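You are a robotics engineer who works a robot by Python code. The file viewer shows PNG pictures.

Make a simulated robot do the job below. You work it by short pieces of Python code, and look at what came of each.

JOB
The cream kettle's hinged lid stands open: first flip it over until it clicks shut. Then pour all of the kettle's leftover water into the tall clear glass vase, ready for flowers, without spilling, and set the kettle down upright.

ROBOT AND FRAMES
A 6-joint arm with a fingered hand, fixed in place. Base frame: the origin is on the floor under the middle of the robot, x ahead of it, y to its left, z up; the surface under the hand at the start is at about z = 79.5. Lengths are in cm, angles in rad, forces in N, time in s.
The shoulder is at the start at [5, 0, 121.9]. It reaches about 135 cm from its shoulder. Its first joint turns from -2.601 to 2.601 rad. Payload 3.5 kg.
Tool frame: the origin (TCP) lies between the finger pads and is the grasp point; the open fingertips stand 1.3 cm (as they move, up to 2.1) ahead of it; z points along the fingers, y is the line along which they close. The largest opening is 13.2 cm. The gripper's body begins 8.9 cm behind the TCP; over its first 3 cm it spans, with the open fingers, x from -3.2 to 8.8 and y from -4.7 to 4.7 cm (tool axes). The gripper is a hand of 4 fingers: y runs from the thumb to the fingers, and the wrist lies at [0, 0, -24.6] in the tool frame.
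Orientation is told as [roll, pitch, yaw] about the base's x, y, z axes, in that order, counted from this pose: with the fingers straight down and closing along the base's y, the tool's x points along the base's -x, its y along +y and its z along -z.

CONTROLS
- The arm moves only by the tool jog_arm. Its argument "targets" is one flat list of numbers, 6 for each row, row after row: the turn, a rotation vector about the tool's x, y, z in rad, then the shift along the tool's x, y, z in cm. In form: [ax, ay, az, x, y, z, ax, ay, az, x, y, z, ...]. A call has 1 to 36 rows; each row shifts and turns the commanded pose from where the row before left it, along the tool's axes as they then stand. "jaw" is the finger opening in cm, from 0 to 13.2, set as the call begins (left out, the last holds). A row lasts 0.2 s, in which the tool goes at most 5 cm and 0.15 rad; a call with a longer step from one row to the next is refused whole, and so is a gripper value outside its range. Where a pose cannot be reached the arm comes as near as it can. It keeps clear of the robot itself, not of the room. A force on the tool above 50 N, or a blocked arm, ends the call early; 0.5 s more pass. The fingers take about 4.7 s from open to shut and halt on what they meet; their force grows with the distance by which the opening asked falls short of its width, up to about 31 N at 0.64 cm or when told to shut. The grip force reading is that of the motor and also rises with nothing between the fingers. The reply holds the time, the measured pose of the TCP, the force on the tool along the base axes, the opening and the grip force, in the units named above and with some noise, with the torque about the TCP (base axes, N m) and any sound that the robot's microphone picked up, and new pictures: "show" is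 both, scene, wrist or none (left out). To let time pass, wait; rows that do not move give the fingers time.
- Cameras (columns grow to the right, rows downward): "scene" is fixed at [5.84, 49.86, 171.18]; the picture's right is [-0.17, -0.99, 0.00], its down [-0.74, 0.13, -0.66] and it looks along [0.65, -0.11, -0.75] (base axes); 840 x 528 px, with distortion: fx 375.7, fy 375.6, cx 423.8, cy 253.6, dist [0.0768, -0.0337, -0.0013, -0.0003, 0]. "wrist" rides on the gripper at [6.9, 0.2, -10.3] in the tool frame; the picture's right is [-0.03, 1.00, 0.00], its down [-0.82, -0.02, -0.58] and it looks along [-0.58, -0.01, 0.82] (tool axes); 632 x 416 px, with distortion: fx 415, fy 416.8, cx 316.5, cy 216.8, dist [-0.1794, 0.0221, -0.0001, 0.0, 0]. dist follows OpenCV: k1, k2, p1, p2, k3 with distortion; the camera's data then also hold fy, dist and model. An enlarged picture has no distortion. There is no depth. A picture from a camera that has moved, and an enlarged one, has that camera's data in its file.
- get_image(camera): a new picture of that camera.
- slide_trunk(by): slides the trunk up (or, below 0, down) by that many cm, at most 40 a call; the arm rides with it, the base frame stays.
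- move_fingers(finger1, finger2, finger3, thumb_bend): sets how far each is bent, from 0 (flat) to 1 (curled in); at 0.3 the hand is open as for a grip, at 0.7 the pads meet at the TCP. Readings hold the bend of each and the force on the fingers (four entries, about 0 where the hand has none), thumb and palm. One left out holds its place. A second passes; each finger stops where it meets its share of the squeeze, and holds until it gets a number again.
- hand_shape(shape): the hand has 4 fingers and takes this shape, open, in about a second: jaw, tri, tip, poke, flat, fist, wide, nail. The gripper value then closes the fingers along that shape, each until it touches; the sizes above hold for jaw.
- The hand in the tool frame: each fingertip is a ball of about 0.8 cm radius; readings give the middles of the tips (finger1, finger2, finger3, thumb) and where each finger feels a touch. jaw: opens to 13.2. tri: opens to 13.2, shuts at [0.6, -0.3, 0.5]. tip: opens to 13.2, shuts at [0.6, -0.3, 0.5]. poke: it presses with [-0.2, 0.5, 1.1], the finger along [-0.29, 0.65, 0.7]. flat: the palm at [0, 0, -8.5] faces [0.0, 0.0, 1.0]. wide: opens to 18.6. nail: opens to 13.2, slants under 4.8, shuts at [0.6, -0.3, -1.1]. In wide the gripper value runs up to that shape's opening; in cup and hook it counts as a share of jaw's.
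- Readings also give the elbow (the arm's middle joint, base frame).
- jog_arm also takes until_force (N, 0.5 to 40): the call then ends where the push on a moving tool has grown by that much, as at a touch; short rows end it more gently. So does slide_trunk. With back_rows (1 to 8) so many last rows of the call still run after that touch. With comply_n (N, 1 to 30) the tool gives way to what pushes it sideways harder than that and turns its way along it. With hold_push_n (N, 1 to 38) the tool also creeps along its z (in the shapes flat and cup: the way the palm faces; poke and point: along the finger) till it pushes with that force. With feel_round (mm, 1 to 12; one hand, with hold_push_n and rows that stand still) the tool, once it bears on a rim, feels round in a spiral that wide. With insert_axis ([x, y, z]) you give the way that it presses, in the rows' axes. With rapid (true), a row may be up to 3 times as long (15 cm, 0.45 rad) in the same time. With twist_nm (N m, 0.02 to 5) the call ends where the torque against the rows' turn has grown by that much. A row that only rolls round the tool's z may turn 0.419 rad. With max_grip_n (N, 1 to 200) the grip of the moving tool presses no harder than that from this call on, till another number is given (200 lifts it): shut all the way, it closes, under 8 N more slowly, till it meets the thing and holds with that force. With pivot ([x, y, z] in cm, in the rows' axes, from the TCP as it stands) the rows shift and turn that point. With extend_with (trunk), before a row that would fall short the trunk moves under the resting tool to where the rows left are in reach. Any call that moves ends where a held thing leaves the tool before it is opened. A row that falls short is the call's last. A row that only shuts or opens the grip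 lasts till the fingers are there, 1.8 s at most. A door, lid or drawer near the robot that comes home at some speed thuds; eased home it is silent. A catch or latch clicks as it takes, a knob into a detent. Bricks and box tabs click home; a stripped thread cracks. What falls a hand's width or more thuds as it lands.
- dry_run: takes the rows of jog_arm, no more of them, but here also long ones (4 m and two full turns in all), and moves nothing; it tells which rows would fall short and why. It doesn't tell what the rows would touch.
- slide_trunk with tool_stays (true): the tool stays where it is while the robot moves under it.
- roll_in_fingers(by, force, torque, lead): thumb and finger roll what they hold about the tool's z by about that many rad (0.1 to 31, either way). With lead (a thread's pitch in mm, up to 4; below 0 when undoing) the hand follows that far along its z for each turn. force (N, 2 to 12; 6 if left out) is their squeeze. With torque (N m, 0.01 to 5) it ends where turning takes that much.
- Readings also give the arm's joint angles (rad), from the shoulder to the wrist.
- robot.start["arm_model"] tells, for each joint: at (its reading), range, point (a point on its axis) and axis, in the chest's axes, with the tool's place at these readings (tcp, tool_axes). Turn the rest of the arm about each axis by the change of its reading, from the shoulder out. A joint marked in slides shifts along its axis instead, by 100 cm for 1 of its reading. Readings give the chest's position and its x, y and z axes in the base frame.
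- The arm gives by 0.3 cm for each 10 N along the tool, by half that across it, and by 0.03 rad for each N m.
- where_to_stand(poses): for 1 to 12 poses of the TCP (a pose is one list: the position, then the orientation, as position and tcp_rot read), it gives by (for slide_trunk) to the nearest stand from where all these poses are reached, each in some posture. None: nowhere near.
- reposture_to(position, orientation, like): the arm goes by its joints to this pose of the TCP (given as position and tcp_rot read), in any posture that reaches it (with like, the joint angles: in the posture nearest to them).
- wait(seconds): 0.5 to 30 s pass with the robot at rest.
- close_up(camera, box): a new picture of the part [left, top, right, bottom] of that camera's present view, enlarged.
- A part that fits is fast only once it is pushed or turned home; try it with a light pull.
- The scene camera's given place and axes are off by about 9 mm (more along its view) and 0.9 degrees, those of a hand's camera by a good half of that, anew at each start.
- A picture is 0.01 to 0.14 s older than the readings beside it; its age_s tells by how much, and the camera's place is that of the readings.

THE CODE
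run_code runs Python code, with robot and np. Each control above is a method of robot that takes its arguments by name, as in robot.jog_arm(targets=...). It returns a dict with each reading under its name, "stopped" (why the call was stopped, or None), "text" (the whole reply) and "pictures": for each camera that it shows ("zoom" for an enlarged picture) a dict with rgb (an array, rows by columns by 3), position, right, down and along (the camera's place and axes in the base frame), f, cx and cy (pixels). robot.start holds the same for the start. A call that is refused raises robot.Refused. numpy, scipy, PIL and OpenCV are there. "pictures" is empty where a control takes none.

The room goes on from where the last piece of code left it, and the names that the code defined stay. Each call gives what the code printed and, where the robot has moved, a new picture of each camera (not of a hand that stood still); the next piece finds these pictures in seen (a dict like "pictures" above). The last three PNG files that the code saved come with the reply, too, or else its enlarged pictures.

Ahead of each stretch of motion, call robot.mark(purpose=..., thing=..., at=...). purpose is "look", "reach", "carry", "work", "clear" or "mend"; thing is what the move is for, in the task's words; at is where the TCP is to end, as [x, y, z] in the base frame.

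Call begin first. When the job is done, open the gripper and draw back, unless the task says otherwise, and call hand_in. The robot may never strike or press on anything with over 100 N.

Request:
begin()

```text
The code runs in /workdir/runs/start0.
time: 0.0
position: [96.25, -6.59, 97.24]
tcp_rot: [0.0, 0.0, 0.0]
force: [-0.3, 0.2, -0.5]
torque: [0.03, -0.01, 0.02]
grip_width: 13.2
gripper_force: 0.2
shape: jaw
bend: [0.3, 0.3, 0.3, 0.3]
finger forces: [0.1, 0.1, 0.0, 0.0, 0.0, 0.0]
fingertips: [[1.77, 7.38, 0.56], [-1.76, 7.41, 0.43], [-1.87, -7.4, 0.49], [1.8, -7.38, 0.52]]
joint angles: [0.072, 0.0, 0.192, 0.244, 0.0, -1.571, -1.642]
elbow: [86.3, -6.01, 122.01]
trunk travel left (down, up): [-88.4, 8.6]
chest position: [0.01, -0.03, 121.85]
chest axes: [[1.0, 0.0, 0.0], [0.0, 1.0, 0.0], [0.0, 0.0, 1.0]]
at 0 s; pictures: scene, wrist
```

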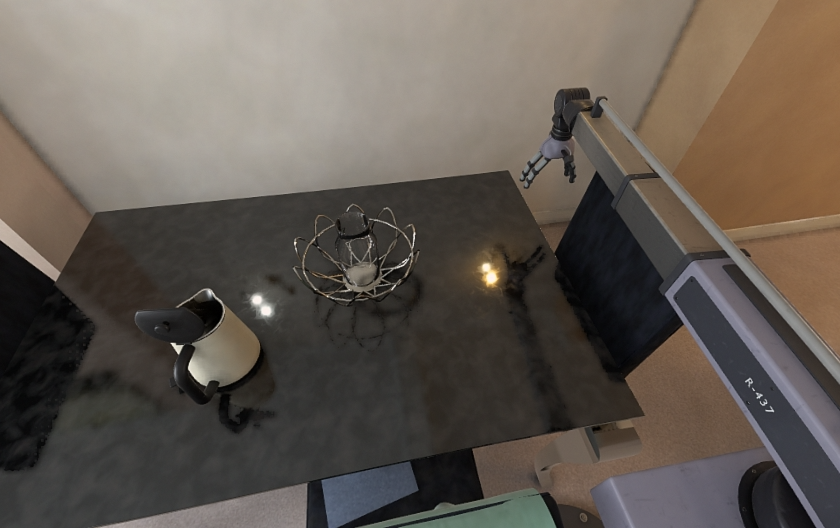

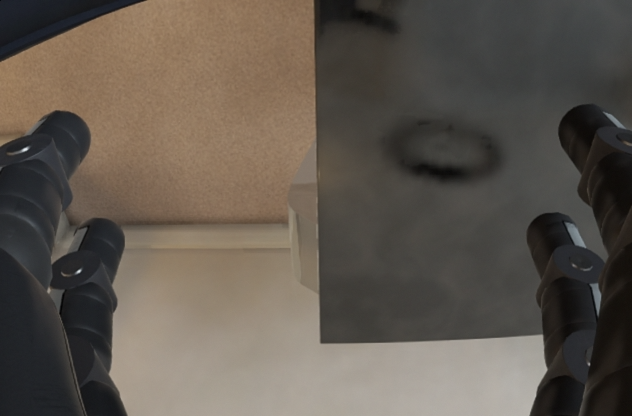

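```python
import pprint
s=robot.start
for k,v in s.items():
    if k not in('pictures','text'): print(k, v)
for c,p in s['pictures'].items():
    print(c,{k:v for k,v in p.items() if k!='rgb'})
from PIL import Image
r=robot.close_up(camera='scene',box=[110,260,290,440]); Image.fromarray(r['pictures']['zoom']['rgb']).save('k.png'); zk=r['pictures']['zoom']
print({k:v for k,v in zk.items() if k!='rgb'}, zk['rgb'].shape)
r=robot.close_up(camera='scene',box=[280,180,440,340]); Image.fromarray(r['pictures']['zoom']['rgb']).save('v.png'); zv=r['pictures']['zoom']
print({k:v for k,v in zv.items() if k!='rgb'}, zv['rgb'].shape)
```

```text
stopped None
time 0.0
position [96.25, -6.59, 97.24]
tcp_rot [0.0, 0.0, 0.0]
force [-0.3, 0.2, -0.5]
torque [0.03, -0.01, 0.02]
grip_width 13.2
gripper_force 0.2
shape jaw
bend [0.3, 0.3, 0.3, 0.3]
finger forces [0.1, 0.1, 0.0, 0.0, 0.0, 0.0]
fingertips [[1.77, 7.38, 0.56], [-1.76, 7.41, 0.43], [-1.87, -7.4, 0.49], [1.8, -7.38, 0.52]]
joint angles [0.072, 0.0, 0.192, 0.244, 0.0, -1.571, -1.642]
elbow [86.3, -6.01, 122.01]
trunk travel left (down, up) [-88.4, 8.6]
chest position [0.01, -0.03, 121.85]
chest axes [[1.0, 0.0, 0.0], [0.0, 1.0, 0.0], [0.0, 0.0, 1.0]]
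arm_model {'at': [0.07138, 0.0, 0.19129, 0.244, 0.0, -1.5708, -1.64235], 'range': [[-2.56563, 2.56563], [0.0, 0.0], [0.0, 0.31416], [0.0, 0.31416], [-2.86234, 2.86234], [-2.00713, 2.00713], [-3.00197, 3.00197]], 'point': [[5.0, 0.0, -11.0], [5.0, 0.0, 0.0], [59.99, -3.94, 0.0], [86.32, -5.82, 0.0], [86.32, -5.82, 0.0], [96.29, -6.54, 0.0], [96.29, -6.54, -6.5]], 'axis': [[0.0, 0.0, -1.0], [0.0, 0.0, 0.0], [0.9975, -0.0714, 0.0], [0.9975, -0.0714, 0.0], [0.9975, -0.0714, 0.0], [-0.0714, -0.9974, 0.0], [0.0, 0.0, -1.0]], 'slides': [False, False, True, True, False, False, False], 'tcp': [96.29, -6.54, -24.63], 'tool_axes': [[-1.0, 0.0, 0.0], [0.0, 1.0, 0.0], [0.0, 0.0, -1.0]]}
scene {'position': array([  5.84,  49.86, 171.18]), 'right': array([-0.1712, -0.9852,  0.    ]), 'down': array([-0.7361,  0.1279, -0.6647]), 'along': array([ 0.6549, -0.1138, -0.7471]), 'f': 375.7, 'cx': 423.8, 'cy': 253.6, 'fy': 375.6, 'dist': array([ 0.0768, -0.0337, -0.0013, -0.0003,  0.    ]), 'model': 'radial', 'age_s': 0.056}
wrist {'position': array([ 89.42,  -6.39, 107.46]), 'right': array([ 0.0254,  0.9997, -0.0012]), 'down': array([ 0.8161, -0.02  ,  0.5777]), 'along': array([ 0.5775, -0.0156, -0.8162]), 'f': 415.0, 'cx': 316.5, 'cy': 216.8, 'fy': 416.8, 'dist': array([-1.794e-01,  2.210e-02, -1.000e-04,  0.000e+00,  0.000e+00]), 'model': 'radial', 'age_s': 0.039}
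{'position': array([  5.84,  49.86, 171.18]), 'right': array([-0.1712, -0.9852,  0.    ]), 'down': array([-0.7361,  0.1279, -0.6647]), 'along': array([ 0.6549, -0.1138, -0.7471]), 'f': 1121.1, 'cx': 1066.9, 'cy': -19.2, 'age_s': 0.056} (526, 840, 3)
{'position': array([  5.84,  49.86, 171.18]), 'right': array([-0.1712, -0.9852,  0.    ]), 'down': array([-0.7361,  0.1279, -0.6647]), 'along': array([ 0.6549, -0.1138, -0.7471]), 'f': 1238.4, 'cx': 627.7, 'cy': 241.7, 'age_s': 0.056} (526, 840, 3)
at 0 s; pictures: k.png, v.png
```

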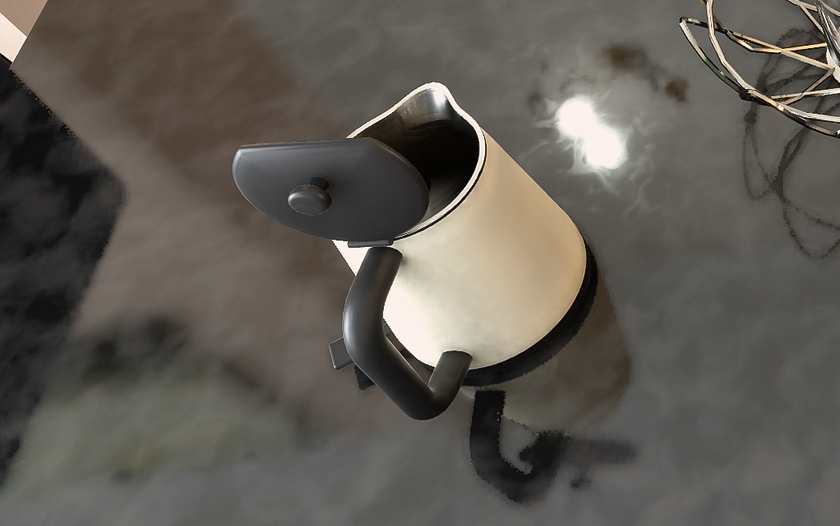

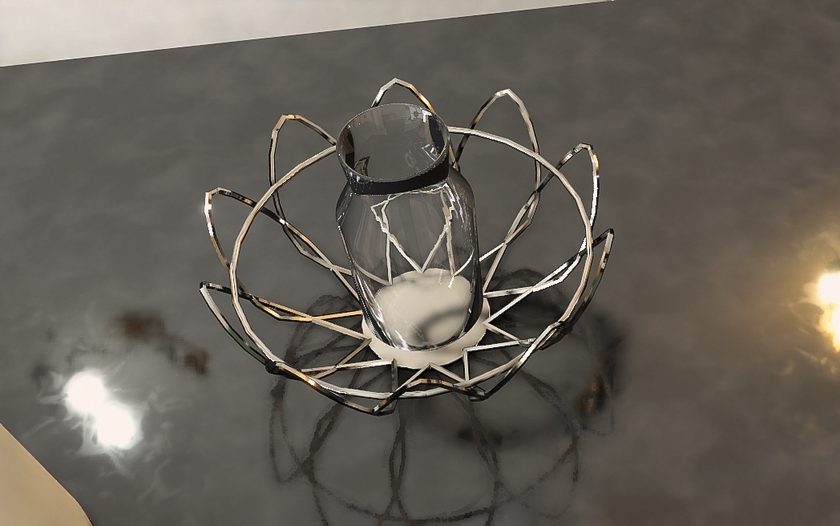

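```python
import cv2
from scipy.spatial.transform import Rotation as Rot
def ray(p,u,v):
    if 'dist' in p and p.get('dist') is not None:
        K=np.array([[p['f'],0,p['cx']],[0,p.get('fy',p['f']),p['cy']],[0,0,1.]])
        x,y=cv2.undistortPointsIter(np.array([[[u,v]]],float),K,np.array(p['dist'],float),None,None,(3,100,1e-9))[0,0]
    else:
        x=(u-p['cx'])/p['f']; y=(v-p['cy'])/p.get('fy',p['f'])
    d=np.array(p['along'])+x*np.array(p['right'])+y*np.array(p['down'])
    return np.array(p['position'],float), d/np.linalg.norm(d)
def atz(p,u,v,z):
    o,d=ray(p,u,v); return o+d*(z-o[2])/d[2]
def proj(p,P):
    P=np.atleast_2d(np.array(P,float))-np.array(p['position'])
    c=np.stack([P@np.array(p['right']),P@np.array(p['down']),P@np.array(p['along'])],1)
    x=c[:,0]/c[:,2]; y=c[:,1]/c[:,2]
    if 'dist' in p and p.get('dist') is not None:
        k1,k2,p1,p2,k3=p['dist']; r2=x*x+y*y; q=1+k1*r2+k2*r2**2+k3*r2**3
        x,y=x*q+2*p1*x*y+p2*(r2+2*x*x), y*q+p1*(r2+2*y*y)+2*p2*x*y
    return np.stack([p['cx']+p['f']*x,p['cy']+p.get('fy',p['f'])*y],1)
def zoom(cam,box,name):
    r=robot.close_up(camera=cam,box=box); z=r['pictures']['zoom']; Image.fromarray(z['rgb']).save(name); print(name,z['f'],z['cx'],z['cy'],z['rgb'].shape); return z
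zk1=zoom('scene',[125,280,265,368],'k1.png')
zk2=zoom('scene',[140,330,280,440],'k2.png')
zv1=zoom('scene',[287,200,427,305],'v1.png')
sc=s['pictures']['scene']
for n,(u,v) in dict(c1=(96,212),c2=(508,171),c3=(644,415),k=(228,355),v=(362,277)).items(): print(n,atz(sc,u,v,79.5))
w=s['pictures']['wrist']
print(atz(w,320,343,79.5),atz(w,314,2,79.5),atz(w,540,335,79.5))
```

```text
k1.png 2276.0 1767.7 -156.3 (526, 840, 3)
k2.png 1826.3 1429.1 -361.1 (526, 840, 3)
v1.png 1884.8 751.6 268.2 (526, 840, 3)
c1 [124.57608309 144.70693895  79.5       ]
c2 [124.20936906  -5.08778479  79.5       ]
c3 [28.13528218 -5.74722992 79.5       ]
k [60.203275   91.84222478 79.5       ]
v [79.93470289 56.35277314 79.5       ]
[125.73767938  -6.96751961  79.5       ] [92.74211393 -6.66434638 79.5       ] [126.20321013  18.04116943  79.5       ]
at 0 s; pictures: k1.png, k2.png, v1.png
```

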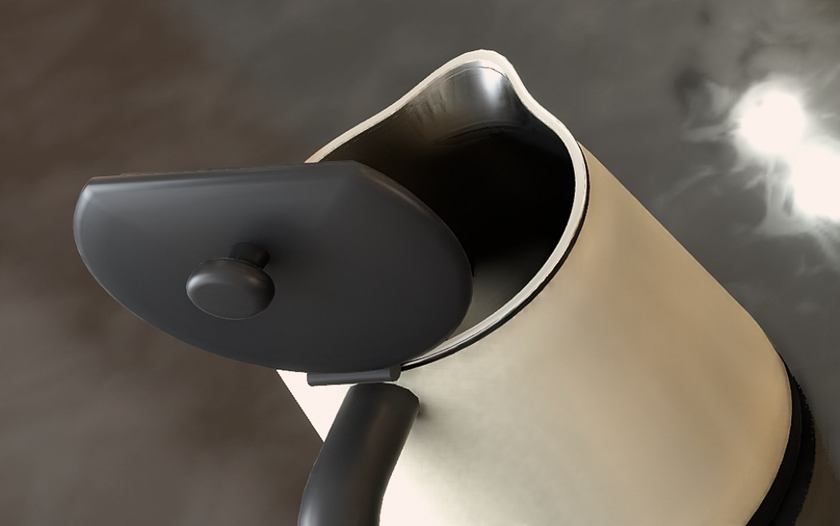

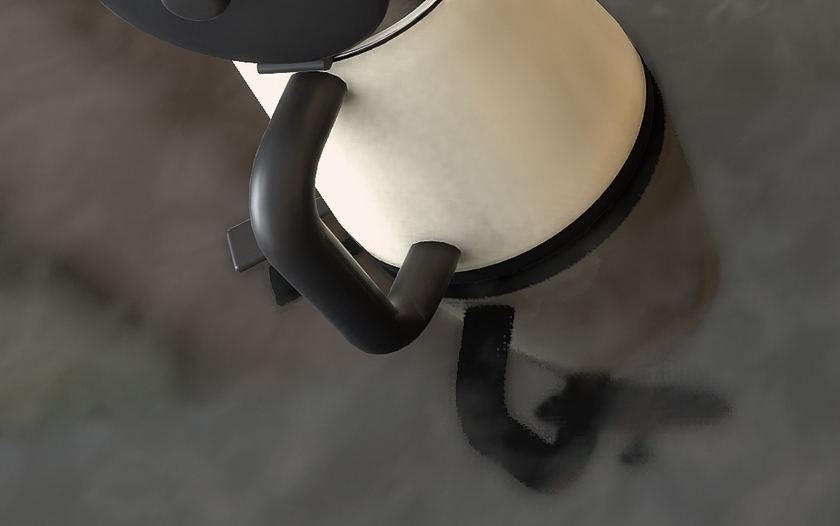

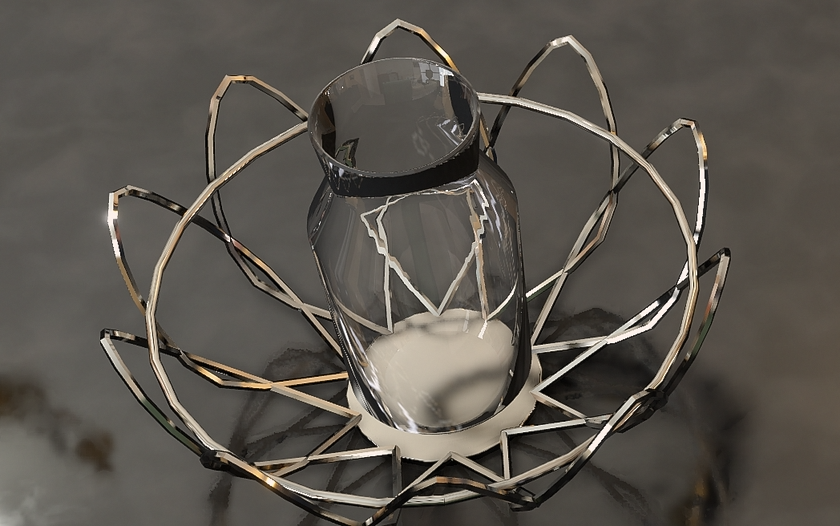

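```python
from scipy.optimize import least_squares
def fitc(P):
    P=np.array(P)[:,:2]; A=np.c_[2*P,np.ones(len(P))]; x=np.linalg.lstsq(A,(P**2).sum(1),rcond=None)[0]
    r=np.sqrt(x[2]+x[0]**2+x[1]**2); return np.round([x[0],x[1],r,np.std(np.linalg.norm(P-x[:2],axis=1)-r)],2)
rim=[(580,143),(588,180),(580,225),(555,272),(515,312),(470,340),(410,365),(310,160),(350,130)]
low=[(645,80),(642,130),(615,185),(570,225),(520,252),(470,268),(400,268),(360,245)]
bot=[(664,110),(655,160),(620,215),(570,260),(510,290),(460,298)]
for z in (79.5,80,81): print('bot',z,fitc([atz(zk2,*p,z) for p in bot]))
for z in (80.5,81.5,82.5,83.5): print('low',z,fitc([atz(zk2,*p,z) for p in low]))
for z in (95,97,99,100,101,103): print('rim',z,fitc([atz(zk1,*p,z) for p in rim]), atz(zk1,485,50,z).round(1), atz(zk1,308,379,z+.3).round(1),atz(zk1,398,373,z+.3).round(1))
vr=[(308,125),(320,92),(360,65),(400,57),(445,66),(472,88),(481,115),(470,143),(440,165),(395,177),(350,173),(320,153)]
vb=[(347,385),(358,425),(395,455),(450,458),(500,440),(535,405),(541,370)]
for z in (79.5,80,80.5): print('vb',z,fitc([atz(zv1,*p,z) for p in vb]))
for z in (95,97,99,100,101,103): print('vr',z,fitc([atz(zv1,*p,z) for p in vr]))
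ring=[(305,125),(240,165),(185,225),(152,300),(160,380),(215,450),(330,495),(440,497),(540,470),(640,400),(685,330),(693,260),(665,190),(600,130),(520,100)]
for z in (86,88,90,92): print('ring',z,fitc([atz(zv1,*p,z) for p in ring]))
zk3=zoom('scene',[160,350,230,410],'k3.png')
zk4=zoom('scene',[200,325,280,400],'k4.png')
```

```text
bot 79.5 [5.855e+01 9.114e+01 8.200e+00 3.000e-02]
bot 80 [5.826e+01 9.091e+01 8.160e+00 3.000e-02]
bot 81 [5.769e+01 9.046e+01 8.070e+00 3.000e-02]
low 80.5 [59.33 91.52  7.95  0.11]
low 81.5 [58.74 91.06  7.86  0.11]
low 82.5 [58.15 90.6   7.77  0.11]
low 83.5 [57.56 90.14  7.69  0.1 ]
rim 95 [6.193e+01 9.353e+01 6.350e+00 4.000e-02] [70.4 92.6 95. ] [55.5 95.9 95.3] [55.2 92.7 95.3]
rim 97 [6.046e+01 9.238e+01 6.180e+00 4.000e-02] [68.7 91.5 97. ] [54.2 94.7 97.3] [53.9 91.6 97.3]
rim 99 [5.898e+01 9.124e+01 6.020e+00 4.000e-02] [67.1 90.4 99. ] [52.9 93.5 99.3] [52.6 90.4 99.3]
rim 100 [5.825e+01 9.066e+01 5.930e+00 4.000e-02] [ 66.2  89.8 100. ] [ 52.3  92.9 100.3] [ 52.   89.9 100.3]
rim 101 [5.751e+01 9.009e+01 5.850e+00 4.000e-02] [ 65.4  89.2 101. ] [ 51.6  92.3 101.3] [ 51.3  89.3 101.3]
rim 103 [5.604e+01 8.894e+01 5.680e+00 4.000e-02] [ 63.7  88.1 103. ] [ 50.3  91.  103.3] [ 50.   88.2 103.3]
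vb 79.5 [8.026e+01 5.620e+01 5.980e+00 6.000e-02]
vb 80 [7.985e+01 5.617e+01 5.950e+00 6.000e-02]
vb 80.5 [7.945e+01 5.614e+01 5.920e+00 6.000e-02]
vr 95 [8.789e+01 5.673e+01 5.040e+00 7.000e-02]
vr 97 [8.574e+01 5.655e+01 4.900e+00 7.000e-02]
vr 99 [8.359e+01 5.637e+01 4.770e+00 7.000e-02]
vr 100 [8.251e+01 5.628e+01 4.710e+00 7.000e-02]
vr 101 [8.143e+01 5.619e+01 4.640e+00 7.000e-02]
vr 103 [7.928e+01 5.601e+01 4.510e+00 6.000e-02]
ring 86 [83.02 56.4  16.16  0.1 ]
ring 88 [81.21 56.24 15.78  0.09]
ring 90 [79.4  56.09 15.4   0.09]
ring 92 [77.59 55.94 15.02  0.09]
k3.png 3350.8 2403.0 -836.3 (526, 840, 3)
k4.png 2671.7 1698.9 -497.4 (526, 840, 3)
at 0 s; pictures: k3.png, k4.png
```

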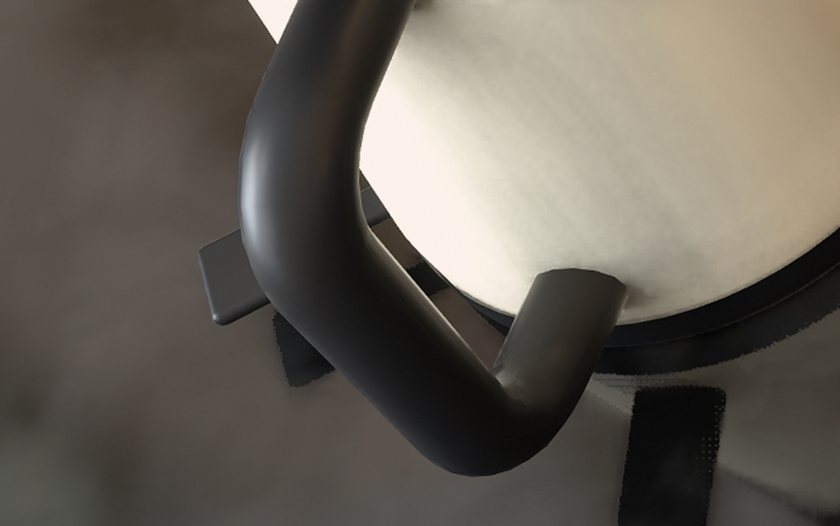

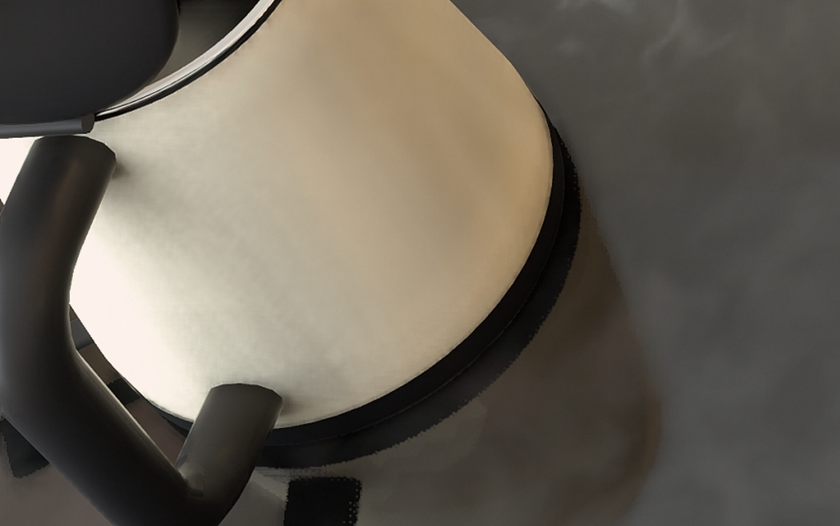

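```python
zh=zoom('scene',[490,80,650,200],'h1.png')
za=zoom('scene',[540,200,840,528],'h2.png')
zg=zoom('scene',[290,400,660,528],'h3.png')
C=np.array([59.3,91.5,79.5]); yaw=np.radians(-6)
def kax(yaw): return np.array([np.cos(yaw),np.sin(yaw),0]),np.array([-np.sin(yaw),np.cos(yaw),0])
KX,KY=kax(yaw)
def onplane(p,u,v,off=0):
    o,d=ray(p,u,v); t=((C+off*KY-o)@KY)/(d@KY); P=o+t*d-C; return np.round([P@KX,P[2]],1)
for n,p in dict(top=(318,85),a=(295,150),b=(283,205),c=(300,255),d=(340,295),e=(380,325),f=(412,305),g=(436,255)).items(): print(n,onplane(zk2,*p))
for n,p in dict(hinge=(353,376),lidtop=(222,169),knobbase=(251,253),knob=(228,292),spout=(485,50)).items(): print(n,onplane(zk1,*p))
print(fitc([atz(zk4,*p,79.5) for p in [(563,160),(560,215),(535,280),(490,340),(430,390),(360,427),(290,445)]]))
print(atz(zk3,210,288,81.5),atz(zk3,380,205,81.5))
```

```text
h1.png 1669.6 -215.8 757.8 (526, 840, 3)
h2.png 617.7 134.6 87.3 (526, 840, 3)
h3.png 874.1 305.8 -99.2 (526, 840, 3)
top [-6.1 17.3]
a [-9.2 17.2]
b [-11.5  16.6]
c [-12.6  14.2]
d [-12.8  10.1]
e [-12.6   6.1]
f [-10.7   3.8]
g [-7.9  3. ]
hinge [-6.3 19.4]
lidtop [-4.6 29.8]
knobbase [-5.9 26.9]
knob [-7.6 27.2]
spout [ 8.2 19. ]
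[5.929e+01 9.168e+01 8.100e+00 1.000e-02]
[ 53.90587209 102.91202624  81.5       ] [55.63355425 98.82973756 81.5       ]
at 0 s; pictures: h1.png, h2.png, h3.png
```

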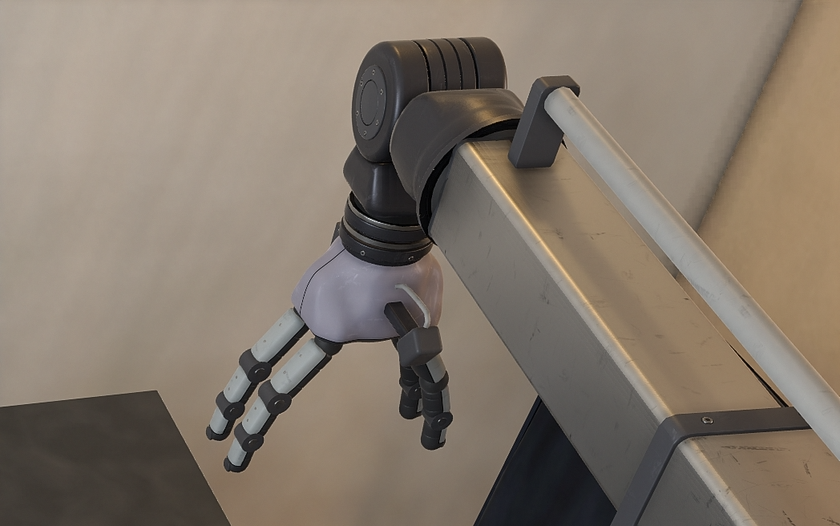

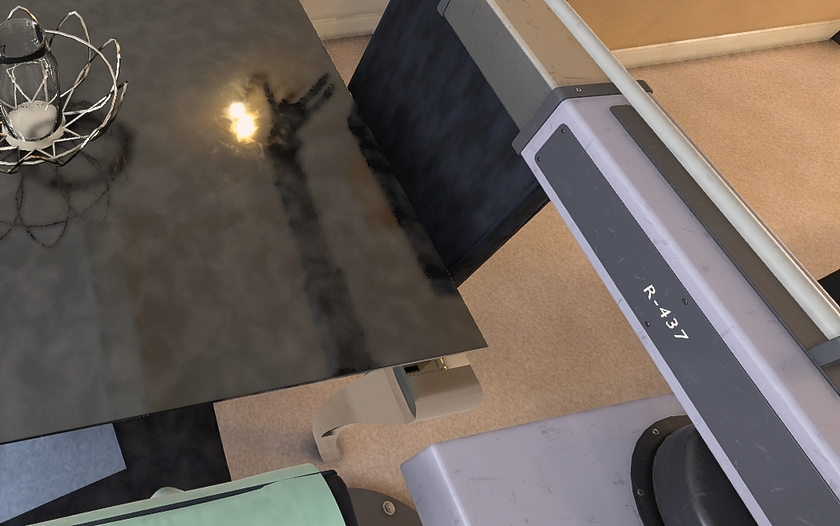

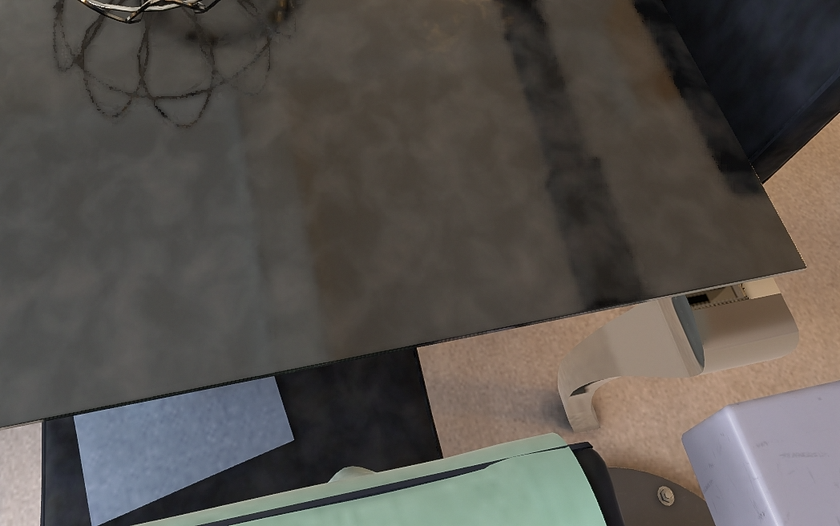

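```python
def atplane(p,u,v,P0,n):
    o,d=ray(p,u,v); n=np.array(n,float); return o+d*((np.array(P0)-o)@n)/(d@n)
T0=np.array(s['position'])
for n,p,x in [('tip',(235,463),1.8),('j3',(250,440),2.6),('j2',(279,401),2.6),('b',(326,345),1.8),('tipB',(217,432),-1.8),('j3B',(233,410),-1),('j2B',(260,371),-1),('tipC',(433,440),1.8),('tipD',(411,409),-1.8)]:
    print(n,(atplane(zh,*p,T0-[x,0,0],[1,0,0])-T0).round(1))
print(proj(zh,[T0+[-1.8,7.4,-.5],T0+[1.8,7.4,-.5],T0+[-1.8,-7.4,-.5],T0+[1.8,-7.4,-.5],T0+[0,0,24.6]]))
# housing side
n=np.array([0.0714,0.9975,0])
for hw in (5,6,7):
    print(hw,[atplane(za,*p,np.array([5,0,0])+hw*n,n).round(1) for p in [(515,150),(557,92),(735,520)]])
zg=zoom('scene',[400,455,620,528],'h3.png')
for z in (0,45,80,100): print(z,atz(sc,548,492,z).round(1),atz(sc,370,526,z).round(1),atz(sc,585,517,z).round(1))
```

```text
tip [-1.8  8.2 -1.6]
j3 [-2.6  7.9  1. ]
j2 [-2.6  6.5  4.2]
b [-1.8  3.7  7.9]
tipB [ 1.8  8.3 -1.5]
j3B [1.  7.8 0.9]
j2B [1.  6.5 4.1]
tipC [-1.8 -6.9 -1.5]
tipD [ 1.8 -6.8 -1.4]
[[248.47489611 449.45462421]
 [231.00882371 419.04441075]
 [443.34907276 427.61134393]
 [422.39447079 398.03440597]
 [438.00129299  90.3463089 ]]
5 [array([ 37.5,   2.7, 116.9]), array([ 37.8,   2.7, 126. ]), array([  4.6,   5. , 115.8])]
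6 [array([ 36.8,   3.7, 118.1]), array([ 37.1,   3.7, 127.1]), array([  4.6,   6. , 117.1])]
7 [array([ 36.1,   4.8, 119.3]), array([ 36.3,   4.8, 128.1]), array([  4.7,   7. , 118.3])]
h3.png 1475.0 91.5 -528.7 (526, 840, 3)
0 [27.2 -2.1  0. ] [28.3 65.8  0. ] [ 17.8 -12.4   0. ]
45 [21.6 11.5 45. ] [22.4 61.6 45. ] [14.6  3.9 45. ]
80 [17.2 22.2 80. ] [17.8 58.4 80. ] [12.2 16.7 80. ]
100 [ 14.7  28.2 100. ] [ 15.2  56.5 100. ] [ 10.8  24.  100. ]
at 0 s; pictures: h3.png
```

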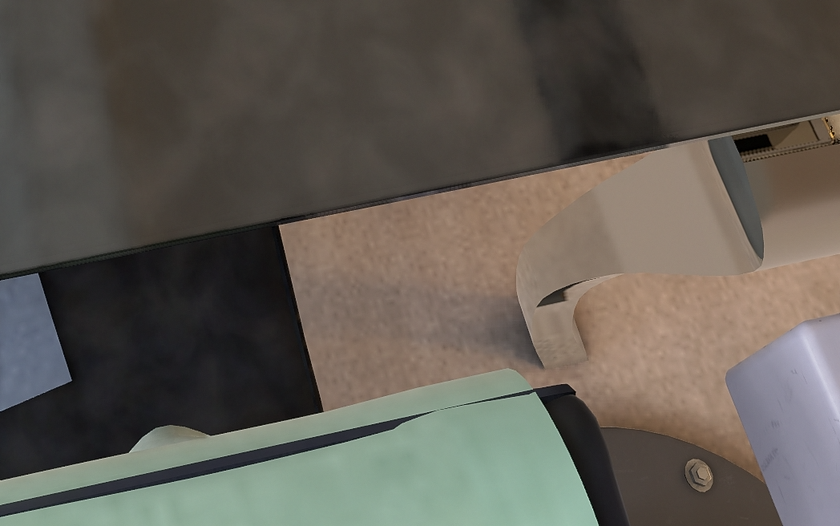

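```python
from scipy.spatial.transform import Slerp
from scipy.interpolate import CubicSpline, PchipInterpolator
R0=np.diag([-1.,1,-1]); rad=np.radians
def Rz(a): return Rot.from_euler('z',a).as_matrix()
def Ry(a): return Rot.from_euler('y',a).as_matrix()
def ori(psi,p): return Rz(rad(psi))@Ry(-rad(90-p))@R0
def Rof(r): return Rot.from_euler('xyz',r['tcp_rot']).as_matrix()@R0
def rpy(R): return Rot.from_matrix(R@R0.T).as_euler('xyz')
cmd=[np.array([96.29,-6.54,97.22]),R0.copy()]
def rows_of(poses,start=None):
    p,R=start or cmd; out=[]
    for q,Q in poses:
        out.append(np.r_[Rot.from_matrix(R.T@Q).as_rotvec(),R.T@(np.array(q)-p)]); p,R=np.array(q),Q
    return np.array(out)
def path(way,v=4.0,w=0.12,nmin=1,start=None,ramp=2):
    way=[tuple(start or cmd)]+[(np.array(p,float),R) for p,R in way]
    d=[max(np.linalg.norm(b[0]-a[0])/v,Rot.from_matrix(a[1].T@b[1]).magnitude()/w,1e-3) for a,b in zip(way,way[1:])]
    t=np.r_[0,np.cumsum(d)]
    P=PchipInterpolator(t,np.array([a[0] for a in way])); S=Slerp(t,Rot.from_matrix([a[1] for a in way]))
    n=max(nmin,int(np.ceil(t[-1]))+ramp)
    sp=np.array([min(1,(i+1)/(ramp+1),(n-i)/(ramp+1)) for i in range(n)]); u=np.clip(np.cumsum(sp)/sp.sum()*t[-1],0,t[-1])
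    return [(P(x),S(x).as_matrix()) for x in u]
def brief(r):
    print(r['text'])
def go(poses,quiet=False,**kw):
    global cmd,last
    for i in range(0,len(poses),36):
        ch=poses[i:i+36]
        r=robot.jog_arm(targets=[float(x) for x in rows_of(ch).ravel()],**kw); last=r
        if r['stopped']:
            cmd=[np.array(r['position'],float),Rof(r)]; print('STOPPED',r['stopped']); break
        cmd=[np.array(ch[-1][0],float),ch[-1][1]]
    if not quiet:
        brief(r); print('cmd err',(np.array(r['position'])-cmd[0]).round(2),Rot.from_matrix(Rof(r)@cmd[1].T).as_rotvec().round(3))
    return r
def dry(poses,start=None):
    r=robot.dry_run(targets=[float(x) for x in rows_of(poses,start).ravel()]); print(r['text']); return r
p1=path([((78,19,104),ori(-2,76)),((61,47,107),ori(-4,65))])
print(len(p1),np.abs(rows_of(p1)).max(0))
r=dry(p1); print({k:v for k,v in r.items() if k!='text'})
dry([(np.array([61,47,107.]),ori(-4,65)),(np.array([53,66,107.]),ori(-5,62)),(np.array([48,92,108.]),ori(-6,55)),(np.array([62,91,101.]),ori(-6,75)),(np.array([58,80,100.]),ori(60,45)),(np.array([58,80,93.]),ori(84,15)),(np.array([59.3,91.5,90.]),ori(84,15))]);
```

```text
19 [1.35714361e-03 2.90821245e-02 4.13431761e-03 2.22502233e+00
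 3.20373399e+00 1.06762065e+00]
would fall short: row 1, 2, 3, 4, 5, 6, 7, 8, 9, 10, 11, 12, 13, 14, 15, 16, 17, 18 (row 1: the arm can't take that pose from this posture; short by 0.7 cm and 0.0 rad; no clear posture reaches the last pose from here; with extend_with the robot looks for a place from which the rows are in reach)
fingertips at the last pose, as now bent (base frame): [[60.1, 54.5, 105.8], [63.4, 54.2, 107.3], [62.3, 39.5, 107.3], [59.1, 39.7, 105.8]]
{'stopped': None, 'would fall short': "row 1, 2, 3, 4, 5, 6, 7, 8, 9, 10, 11, 12, 13, 14, 15, 16, 17, 18 (row 1: the arm can't take that pose from this posture; short by 0.7 cm and 0.0 rad; no clear posture reaches the last pose from here; with extend_with the robot looks for a place from which the rows are in reach)", 'fingertips at the last pose, as now bent (base frame)': [[60.1, 54.5, 105.8], [63.4, 54.2, 107.3], [62.3, 39.5, 107.3], [59.1, 39.7, 105.8]], 'pictures': {}}
would fall short: row 1, 2, 3, 4, 5, 6, 7 (row 1: the arm can't take that pose from this posture; short by 63.7 cm and 0.419 rad; no clear posture reaches the last pose from here; with extend_with the robot looks for a place from which the rows are in reach)
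fingertips at the last pose, as now bent (base frame): [[52.0, 92.3, 88.2], [52.1, 93.2, 91.7], [66.8, 91.7, 91.7], [66.7, 90.8, 88.2]]
at 0 s; pictures: scene, wrist
```

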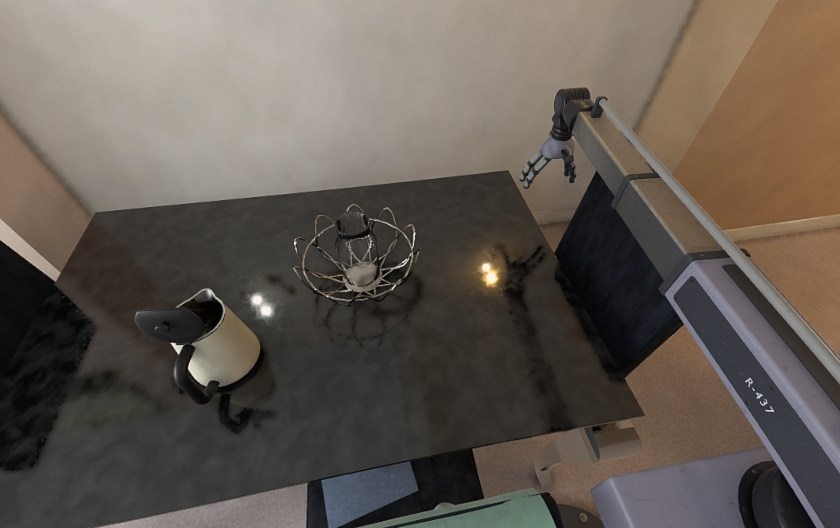

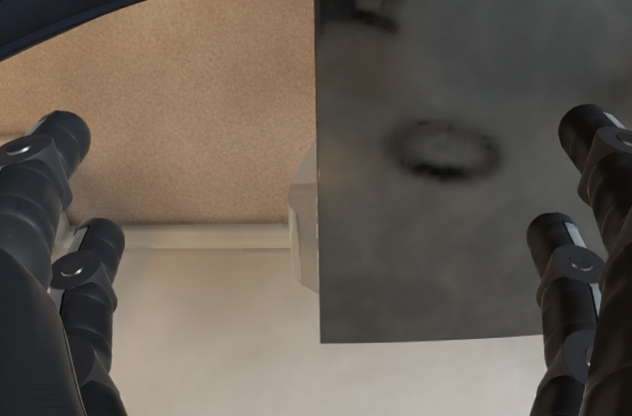

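```python
def dr(rows):
    r=robot.dry_run(targets=[float(x) for x in np.array(rows).ravel()]); return r['would fall short']
for n,row in dict(up1=[0,0,0,0,0,-1],up4=[0,0,0,0,0,-4],dn1=[0,0,0,0,0,1],dn4=[0,0,0,0,0,4],dn15=[0,0,0,0,0,15],x=[0,0,0,4,0,0],mx=[0,0,0,-4,0,0],y=[0,0,0,0,4,0],my=[0,0,0,0,-4,0],rz=[0,0,.1,0,0,0],ry=[0,.1,0,0,0,0],mry=[0,-.1,0,0,0,0],rx=[.1,0,0,0,0,0],y40=[0,0,0,20,40,0]).items(): print(n,dr([row]))
for p,R in [((61,47,107),ori(-4,65)),((61,47,100),ori(-4,65)),((48,92,108),ori(-6,55)),((59.3,91.5,90),ori(84,15))]:
    print(p,robot.where_to_stand(poses=[[float(x) for x in list(p)+list(rpy(R))]])['text'])
```

```text
up1 row 1 (row 1: the arm can't take that pose from this posture; short by 1.0 cm and 0.0 rad; no clear posture reaches the last pose from here; with extend_with the robot looks for a place from which the rows are in reach)
up4 row 1 (row 1: the arm can't take that pose from this posture; short by 4.0 cm and 0.0 rad; no clear posture reaches the last pose from here; with extend_with the robot looks for a place from which the rows are in reach)
dn1 row 1 (row 1: the arm can't take that pose from this posture; short by 1.0 cm and 0.0 rad; no clear posture reaches the last pose from here; with extend_with the robot looks for a place from which the rows are in reach)
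dn4 row 1 (row 1: the arm can't take that pose from this posture; short by 4.0 cm and 0.0 rad; no clear posture reaches the last pose from here; with extend_with the robot looks for a place from which the rows are in reach)
dn15 row 1 (row 1: the arm can't take that pose from this posture; short by 15.0 cm and 0.0 rad; the last pose is in reach with the trunk moved by -15.0 cm; with extend_with the robot looks for a place from which the rows are in reach)
Traceback (most recent call last):
  File "code7", line 3, in <module>
    for n,row in dict(up1=[0,0,0,0,0,-1],up4=[0,0,0,0,0,-4],dn1=[0,0,0,0,0,1],dn4=[0,0,0,0,0,4],dn15=[0,0,0,0,0,15],x=[0,0,0,4,0,0],mx=[0,0,0,-4,0,0],y=[0,0,0,0,4,0],my=[0,0,0,0,-4,0],rz=[0,0,.1,0,0,0],ry=[0,.1,0,0,0,0],mry=[0,-.1,0,0,0,0],rx=[.1,0,0,0,0,0],y40=[0,0,0,20,40,0]).items(): print(n,dr([row]))
                                                                                                                                                                                                                                                                                                        ~~^^^^^^^
  File "code7", line 2, in dr
    r=robot.dry_run(targets=[float(x) for x in np.array(rows).ravel()]); return r['would fall short']
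                                                                                ~^^^^^^^^^^^^^^^^^^^^
KeyError: 'would fall short'
at 0 s; pictures: scene, wrist
```

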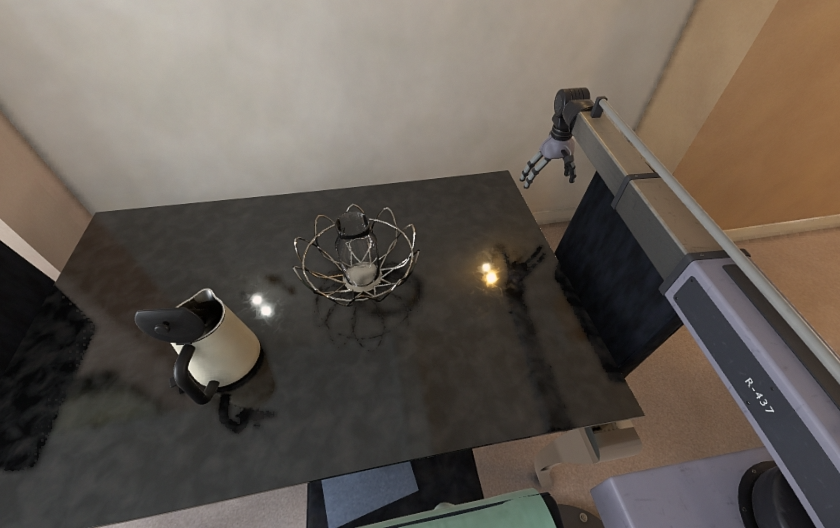

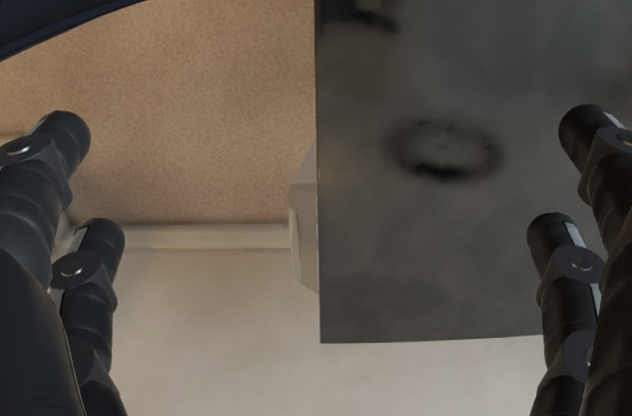

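```python
def dr(rows):
    r=robot.dry_run(targets=[float(x) for x in np.array(rows).ravel()]); return r['text'].split('\n')[0]
for n,row in dict(up6=[0,0,0,0,0,-6],up8=[0,0,0,0,0,-8],dn5=[0,0,0,0,0,5],dn7=[0,0,0,0,0,7],x=[0,0,0,4,0,0],y=[0,0,0,0,4,0],rz=[0,0,.1,0,0,0],ry=[0,.1,0,0,0,0],mry=[0,-.5,0,0,0,0],rx=[.1,0,0,0,0,0],y40=[0,0,0,20,40,0]).items(): print(n,dr([row]))
for p,R in [((61,47,107),ori(-4,65)),((61,47,100),ori(-4,65)),((48,92,108),ori(-6,55)),((59.3,91.5,90),ori(84,15))]:
    print(p,robot.where_to_stand(poses=[[float(x) for x in list(p)+list(rpy(R))]])['text'])
print(robot.dry_run(targets=[0,.5,0,0,0,10.])['text'])
```

```text
up6 would fall short: row 1 (row 1: the arm can't take that pose from this posture; short by 6.0 cm and 0.0 rad; no clear posture reaches the last pose from here; with extend_with the robot looks for a place from which the rows are in reach)
up8 would fall short: row 1 (row 1: the arm can't take that pose from this posture; short by 8.0 cm and 0.0 rad; no clear posture reaches the last pose from here; with extend_with the robot looks for a place from which the rows are in reach)
dn5 would fall short: row 1 (row 1: the arm can't take that pose from this posture; short by 5.0 cm and 0.0 rad; the last pose is in reach with the trunk moved by -5.0 cm; with extend_with the robot looks for a place from which the rows are in reach)
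dn7 would fall short: row 1 (row 1: the arm can't take that pose from this posture; short by 7.0 cm and 0.0 rad; no clear posture reaches the last pose from here; with extend_with the robot looks for a place from which the rows are in reach)
x every row is in reach
y every row is in reach
rz every row is in reach
ry every row is in reach
mry would fall short: row 1 (row 1: the arm can't take that pose from this posture; short by 0.2 cm and 0.367 rad; no clear posture reaches the last pose from here; it does with the tool turned by [0.0, 0.524, 0.0] rad about the base axes; with extend_with the robot looks for a place from which the rows are in reach)
rx every row is in reach
y40 every row is in reach
(61, 47, 107) by: None
(61, 47, 100) by: None
(48, 92, 108) by: None
(59.3, 91.5, 90) by: None
would fall short: row 1 (row 1: the arm can't take that pose from this posture; short by 10.0 cm and 0.489 rad; no clear posture reaches the last pose from here; with extend_with the robot looks for a place from which the rows are in reach)
fingertips at the last pose, as now bent (base frame): [[94.5, 0.9, 87.7], [97.6, 0.9, 86.0], [97.6, -13.9, 86.0], [94.5, -13.9, 87.7]]
at 0 s; pictures: scene, wrist
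```

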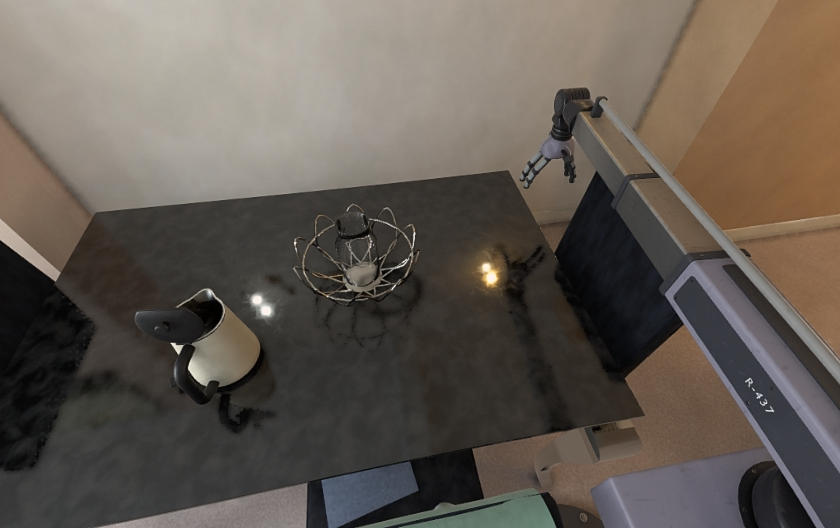

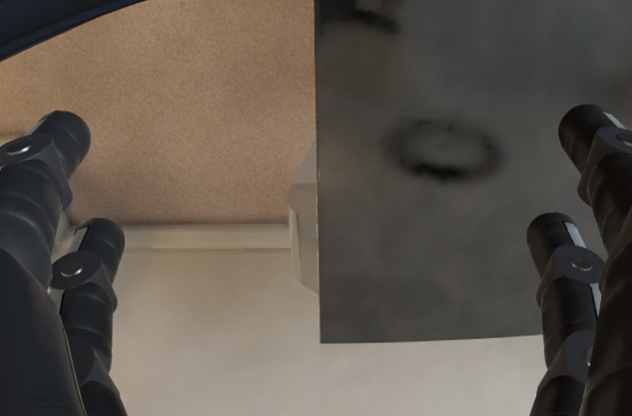

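```python
robot.mark(purpose='reach',thing="kettle's lid",at=[44,90,107])
r=go(path([((70,22,104),ori(52,68))]),show='both')
obs={'0':s,'1':r}
```

```text
time: 0.8
position: [95.47, -5.59, 97.28]
tcp_rot: [0.007, -0.009, 0.026]
force: [-0.2, -0.3, -0.3]
torque: [-0.02, 0.01, -0.02]
grip_width: 13.2
gripper_force: 0.0
shape: jaw
bend: [0.3, 0.3, 0.3, 0.3]
finger forces: [0.0, 0.0, 0.0, 0.1, 0.0, 0.0]
fingertips: [[1.77, 7.38, 0.56], [-1.76, 7.41, 0.43], [-1.87, -7.4, 0.49], [1.8, -7.38, 0.52]]
joint angles: [0.063, 0.0, 0.185, 0.237, 0.007, -1.56, -1.66]
elbow: [85.25, -4.86, 121.54]
out of reach, approached as far as the arm can: row 2 (row 2: the arm can't take that pose from this posture; short by 2.7 cm and 0.07 rad)
joints allow a turn about the tool's z of: [4.538, -1.222]
trunk travel left (down, up): [-88.4, 8.6]
chest position: [0.03, -0.03, 121.85]
chest axes: [[1.0, 0.0, -0.0002], [0.0, 1.0, 0.0], [0.0002, 0.0, 1.0]]
cmd err [ 25.47 -27.59  -6.72] [-0.168  0.349 -0.87 ]
at 1 s; pictures: scene, wrist
```

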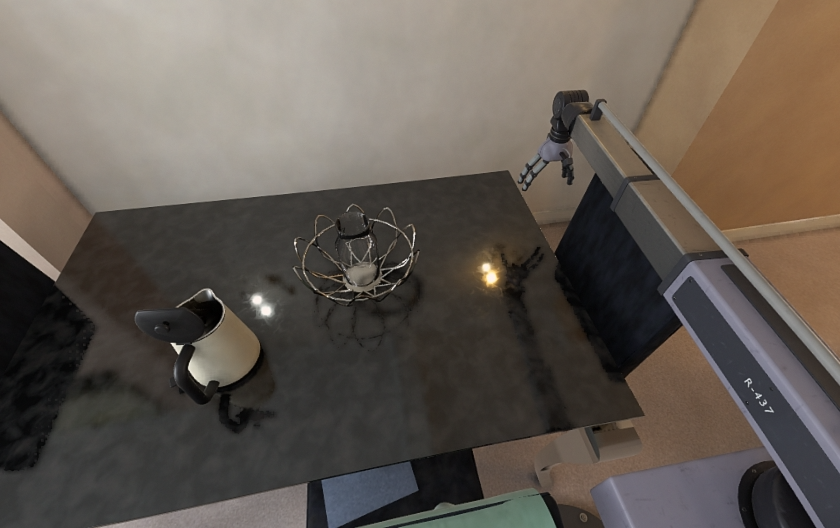

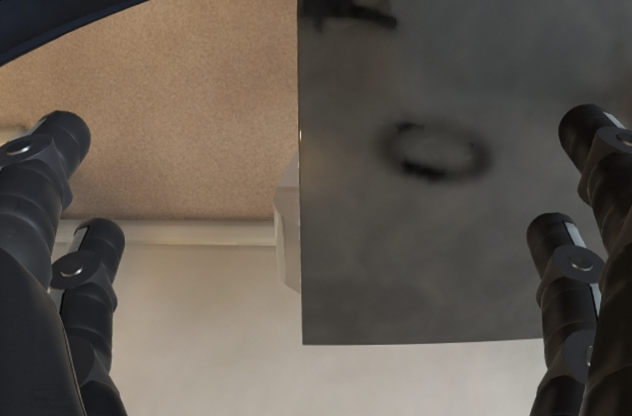

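```python
L=24.63
def sync(r):
    global cmd,H
    H=r['chest position'][2]; R=Rof(r); p=np.array(r['position'],float); W=p-L*R[:,2]; print('wrist',W.round(2),'H',H); W[2]=H; cmd=[W+L*R[:,2],R]
def wr(pose): return pose[0]-L*pose[1][:,2]
def wpath(way,start=None,v=4.2,w=0.12,nmin=1,ramp=2):
    st=start or cmd; W0=wr(st)
    way=[(W0,st[1])]+[(np.array([p[0],p[1],W0[2]],float),R) for p,R in way]
    T=[a[0]+L*a[1][:,2] for a in way]
    d=[max(np.linalg.norm(T[i+1]-T[i])/v,np.linalg.norm(way[i+1][0]-way[i][0])/v,Rot.from_matrix(way[i][1].T@way[i+1][1]).magnitude()/w,1e-3) for i in range(len(way)-1)]
    t=np.r_[0,np.cumsum(d)]
    P=PchipInterpolator(t,np.array([a[0] for a in way])); S=Slerp(t,Rot.from_matrix([a[1] for a in way]))
    n=max(nmin,int(np.ceil(t[-1]))+ramp)
    sp=np.array([min(1,(i+1)/(ramp+1),(n-i)/(ramp+1)) for i in range(n)]); u=np.clip(np.cumsum(sp)/sp.sum()*t[-1],0,t[-1])
    return [(P(x)+L*S(x).as_matrix()[:,2],S(x).as_matrix()) for x in u]
def go(poses,quiet=False,**kw):
    global cmd,last
    for i in range(0,len(poses),36):
        ch=poses[i:i+36]
        r=robot.jog_arm(targets=[float(x) for x in rows_of(ch).ravel()],**kw); last=r
        if r['stopped'] or 'out of reach' in r['text']:
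            sync(r); print('STOPPED',r['stopped']); r['bad']=True; break
        cmd=[np.array(ch[-1][0],float),ch[-1][1]]
    if not quiet or r.get('bad'):
        brief(r); print('cmd err',(np.array(r['position'])-cmd[0]).round(2),Rot.from_matrix(Rof(r)@cmd[1].T).as_rotvec().round(3))
    return r
sync(r)
p1=wpath([((58,22),ori(68,50))]); print(len(p1),p1[-1][0])
d=dry(p1)
if 'every row' in d['text']:
    r=go(p1,show='both'); obs['2']=r
    zs2=zoom('scene',[350,150,510,300],'a.png')
    Image.fromarray(r['pictures']['wrist']['rgb']).resize((1264,832),Image.LANCZOS).save('w.png')
```

```text
wrist [ 95.25  -5.77 121.91] H 121.85
15 [ 63.9307187   36.67904389 102.98232537]
every row is in reach
fingertips at the last pose, as now bent (base frame): [[56.5, 38.4, 101.3], [57.5, 40.9, 103.7], [71.2, 35.4, 103.7], [70.2, 32.9, 101.4]]
time: 4.1
position: [63.6, 36.59, 102.97]
tcp_rot: [-0.005, -0.693, 1.193]
force: [1.3, 0.1, 0.4]
torque: [-0.05, -0.02, 0.0]
grip_width: 13.2
gripper_force: 0.0
shape: jaw
bend: [0.3, 0.3, 0.3, 0.3]
finger forces: [0.0, 0.0, 0.0, 0.0, 0.0, 0.0]
fingertips: [[1.77, 7.38, 0.56], [-1.76, 7.41, 0.43], [-1.87, -7.4, 0.49], [1.8, -7.38, 0.52]]
joint angles: [-0.394, 0.0, 0.023, 0.07, 0.532, -1.103, -2.496]
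elbow: [48.36, 18.25, 121.83]
joints allow a turn about the tool's z of: [5.411, -0.524]
trunk travel left (down, up): [-88.4, 8.6]
chest position: [0.02, -0.03, 121.85]
chest axes: [[1.0, 0.0, -0.0001], [0.0, 1.0, 0.0], [0.0001, 0.0, 1.0]]
cmd err [-0.33 -0.09 -0.01] [-0.006 -0.002  0.003]
a.png 1323.4 398.3 362.4 (526, 840, 3)
at 4 s; pictures: scene, wrist, a.png, w.png
```

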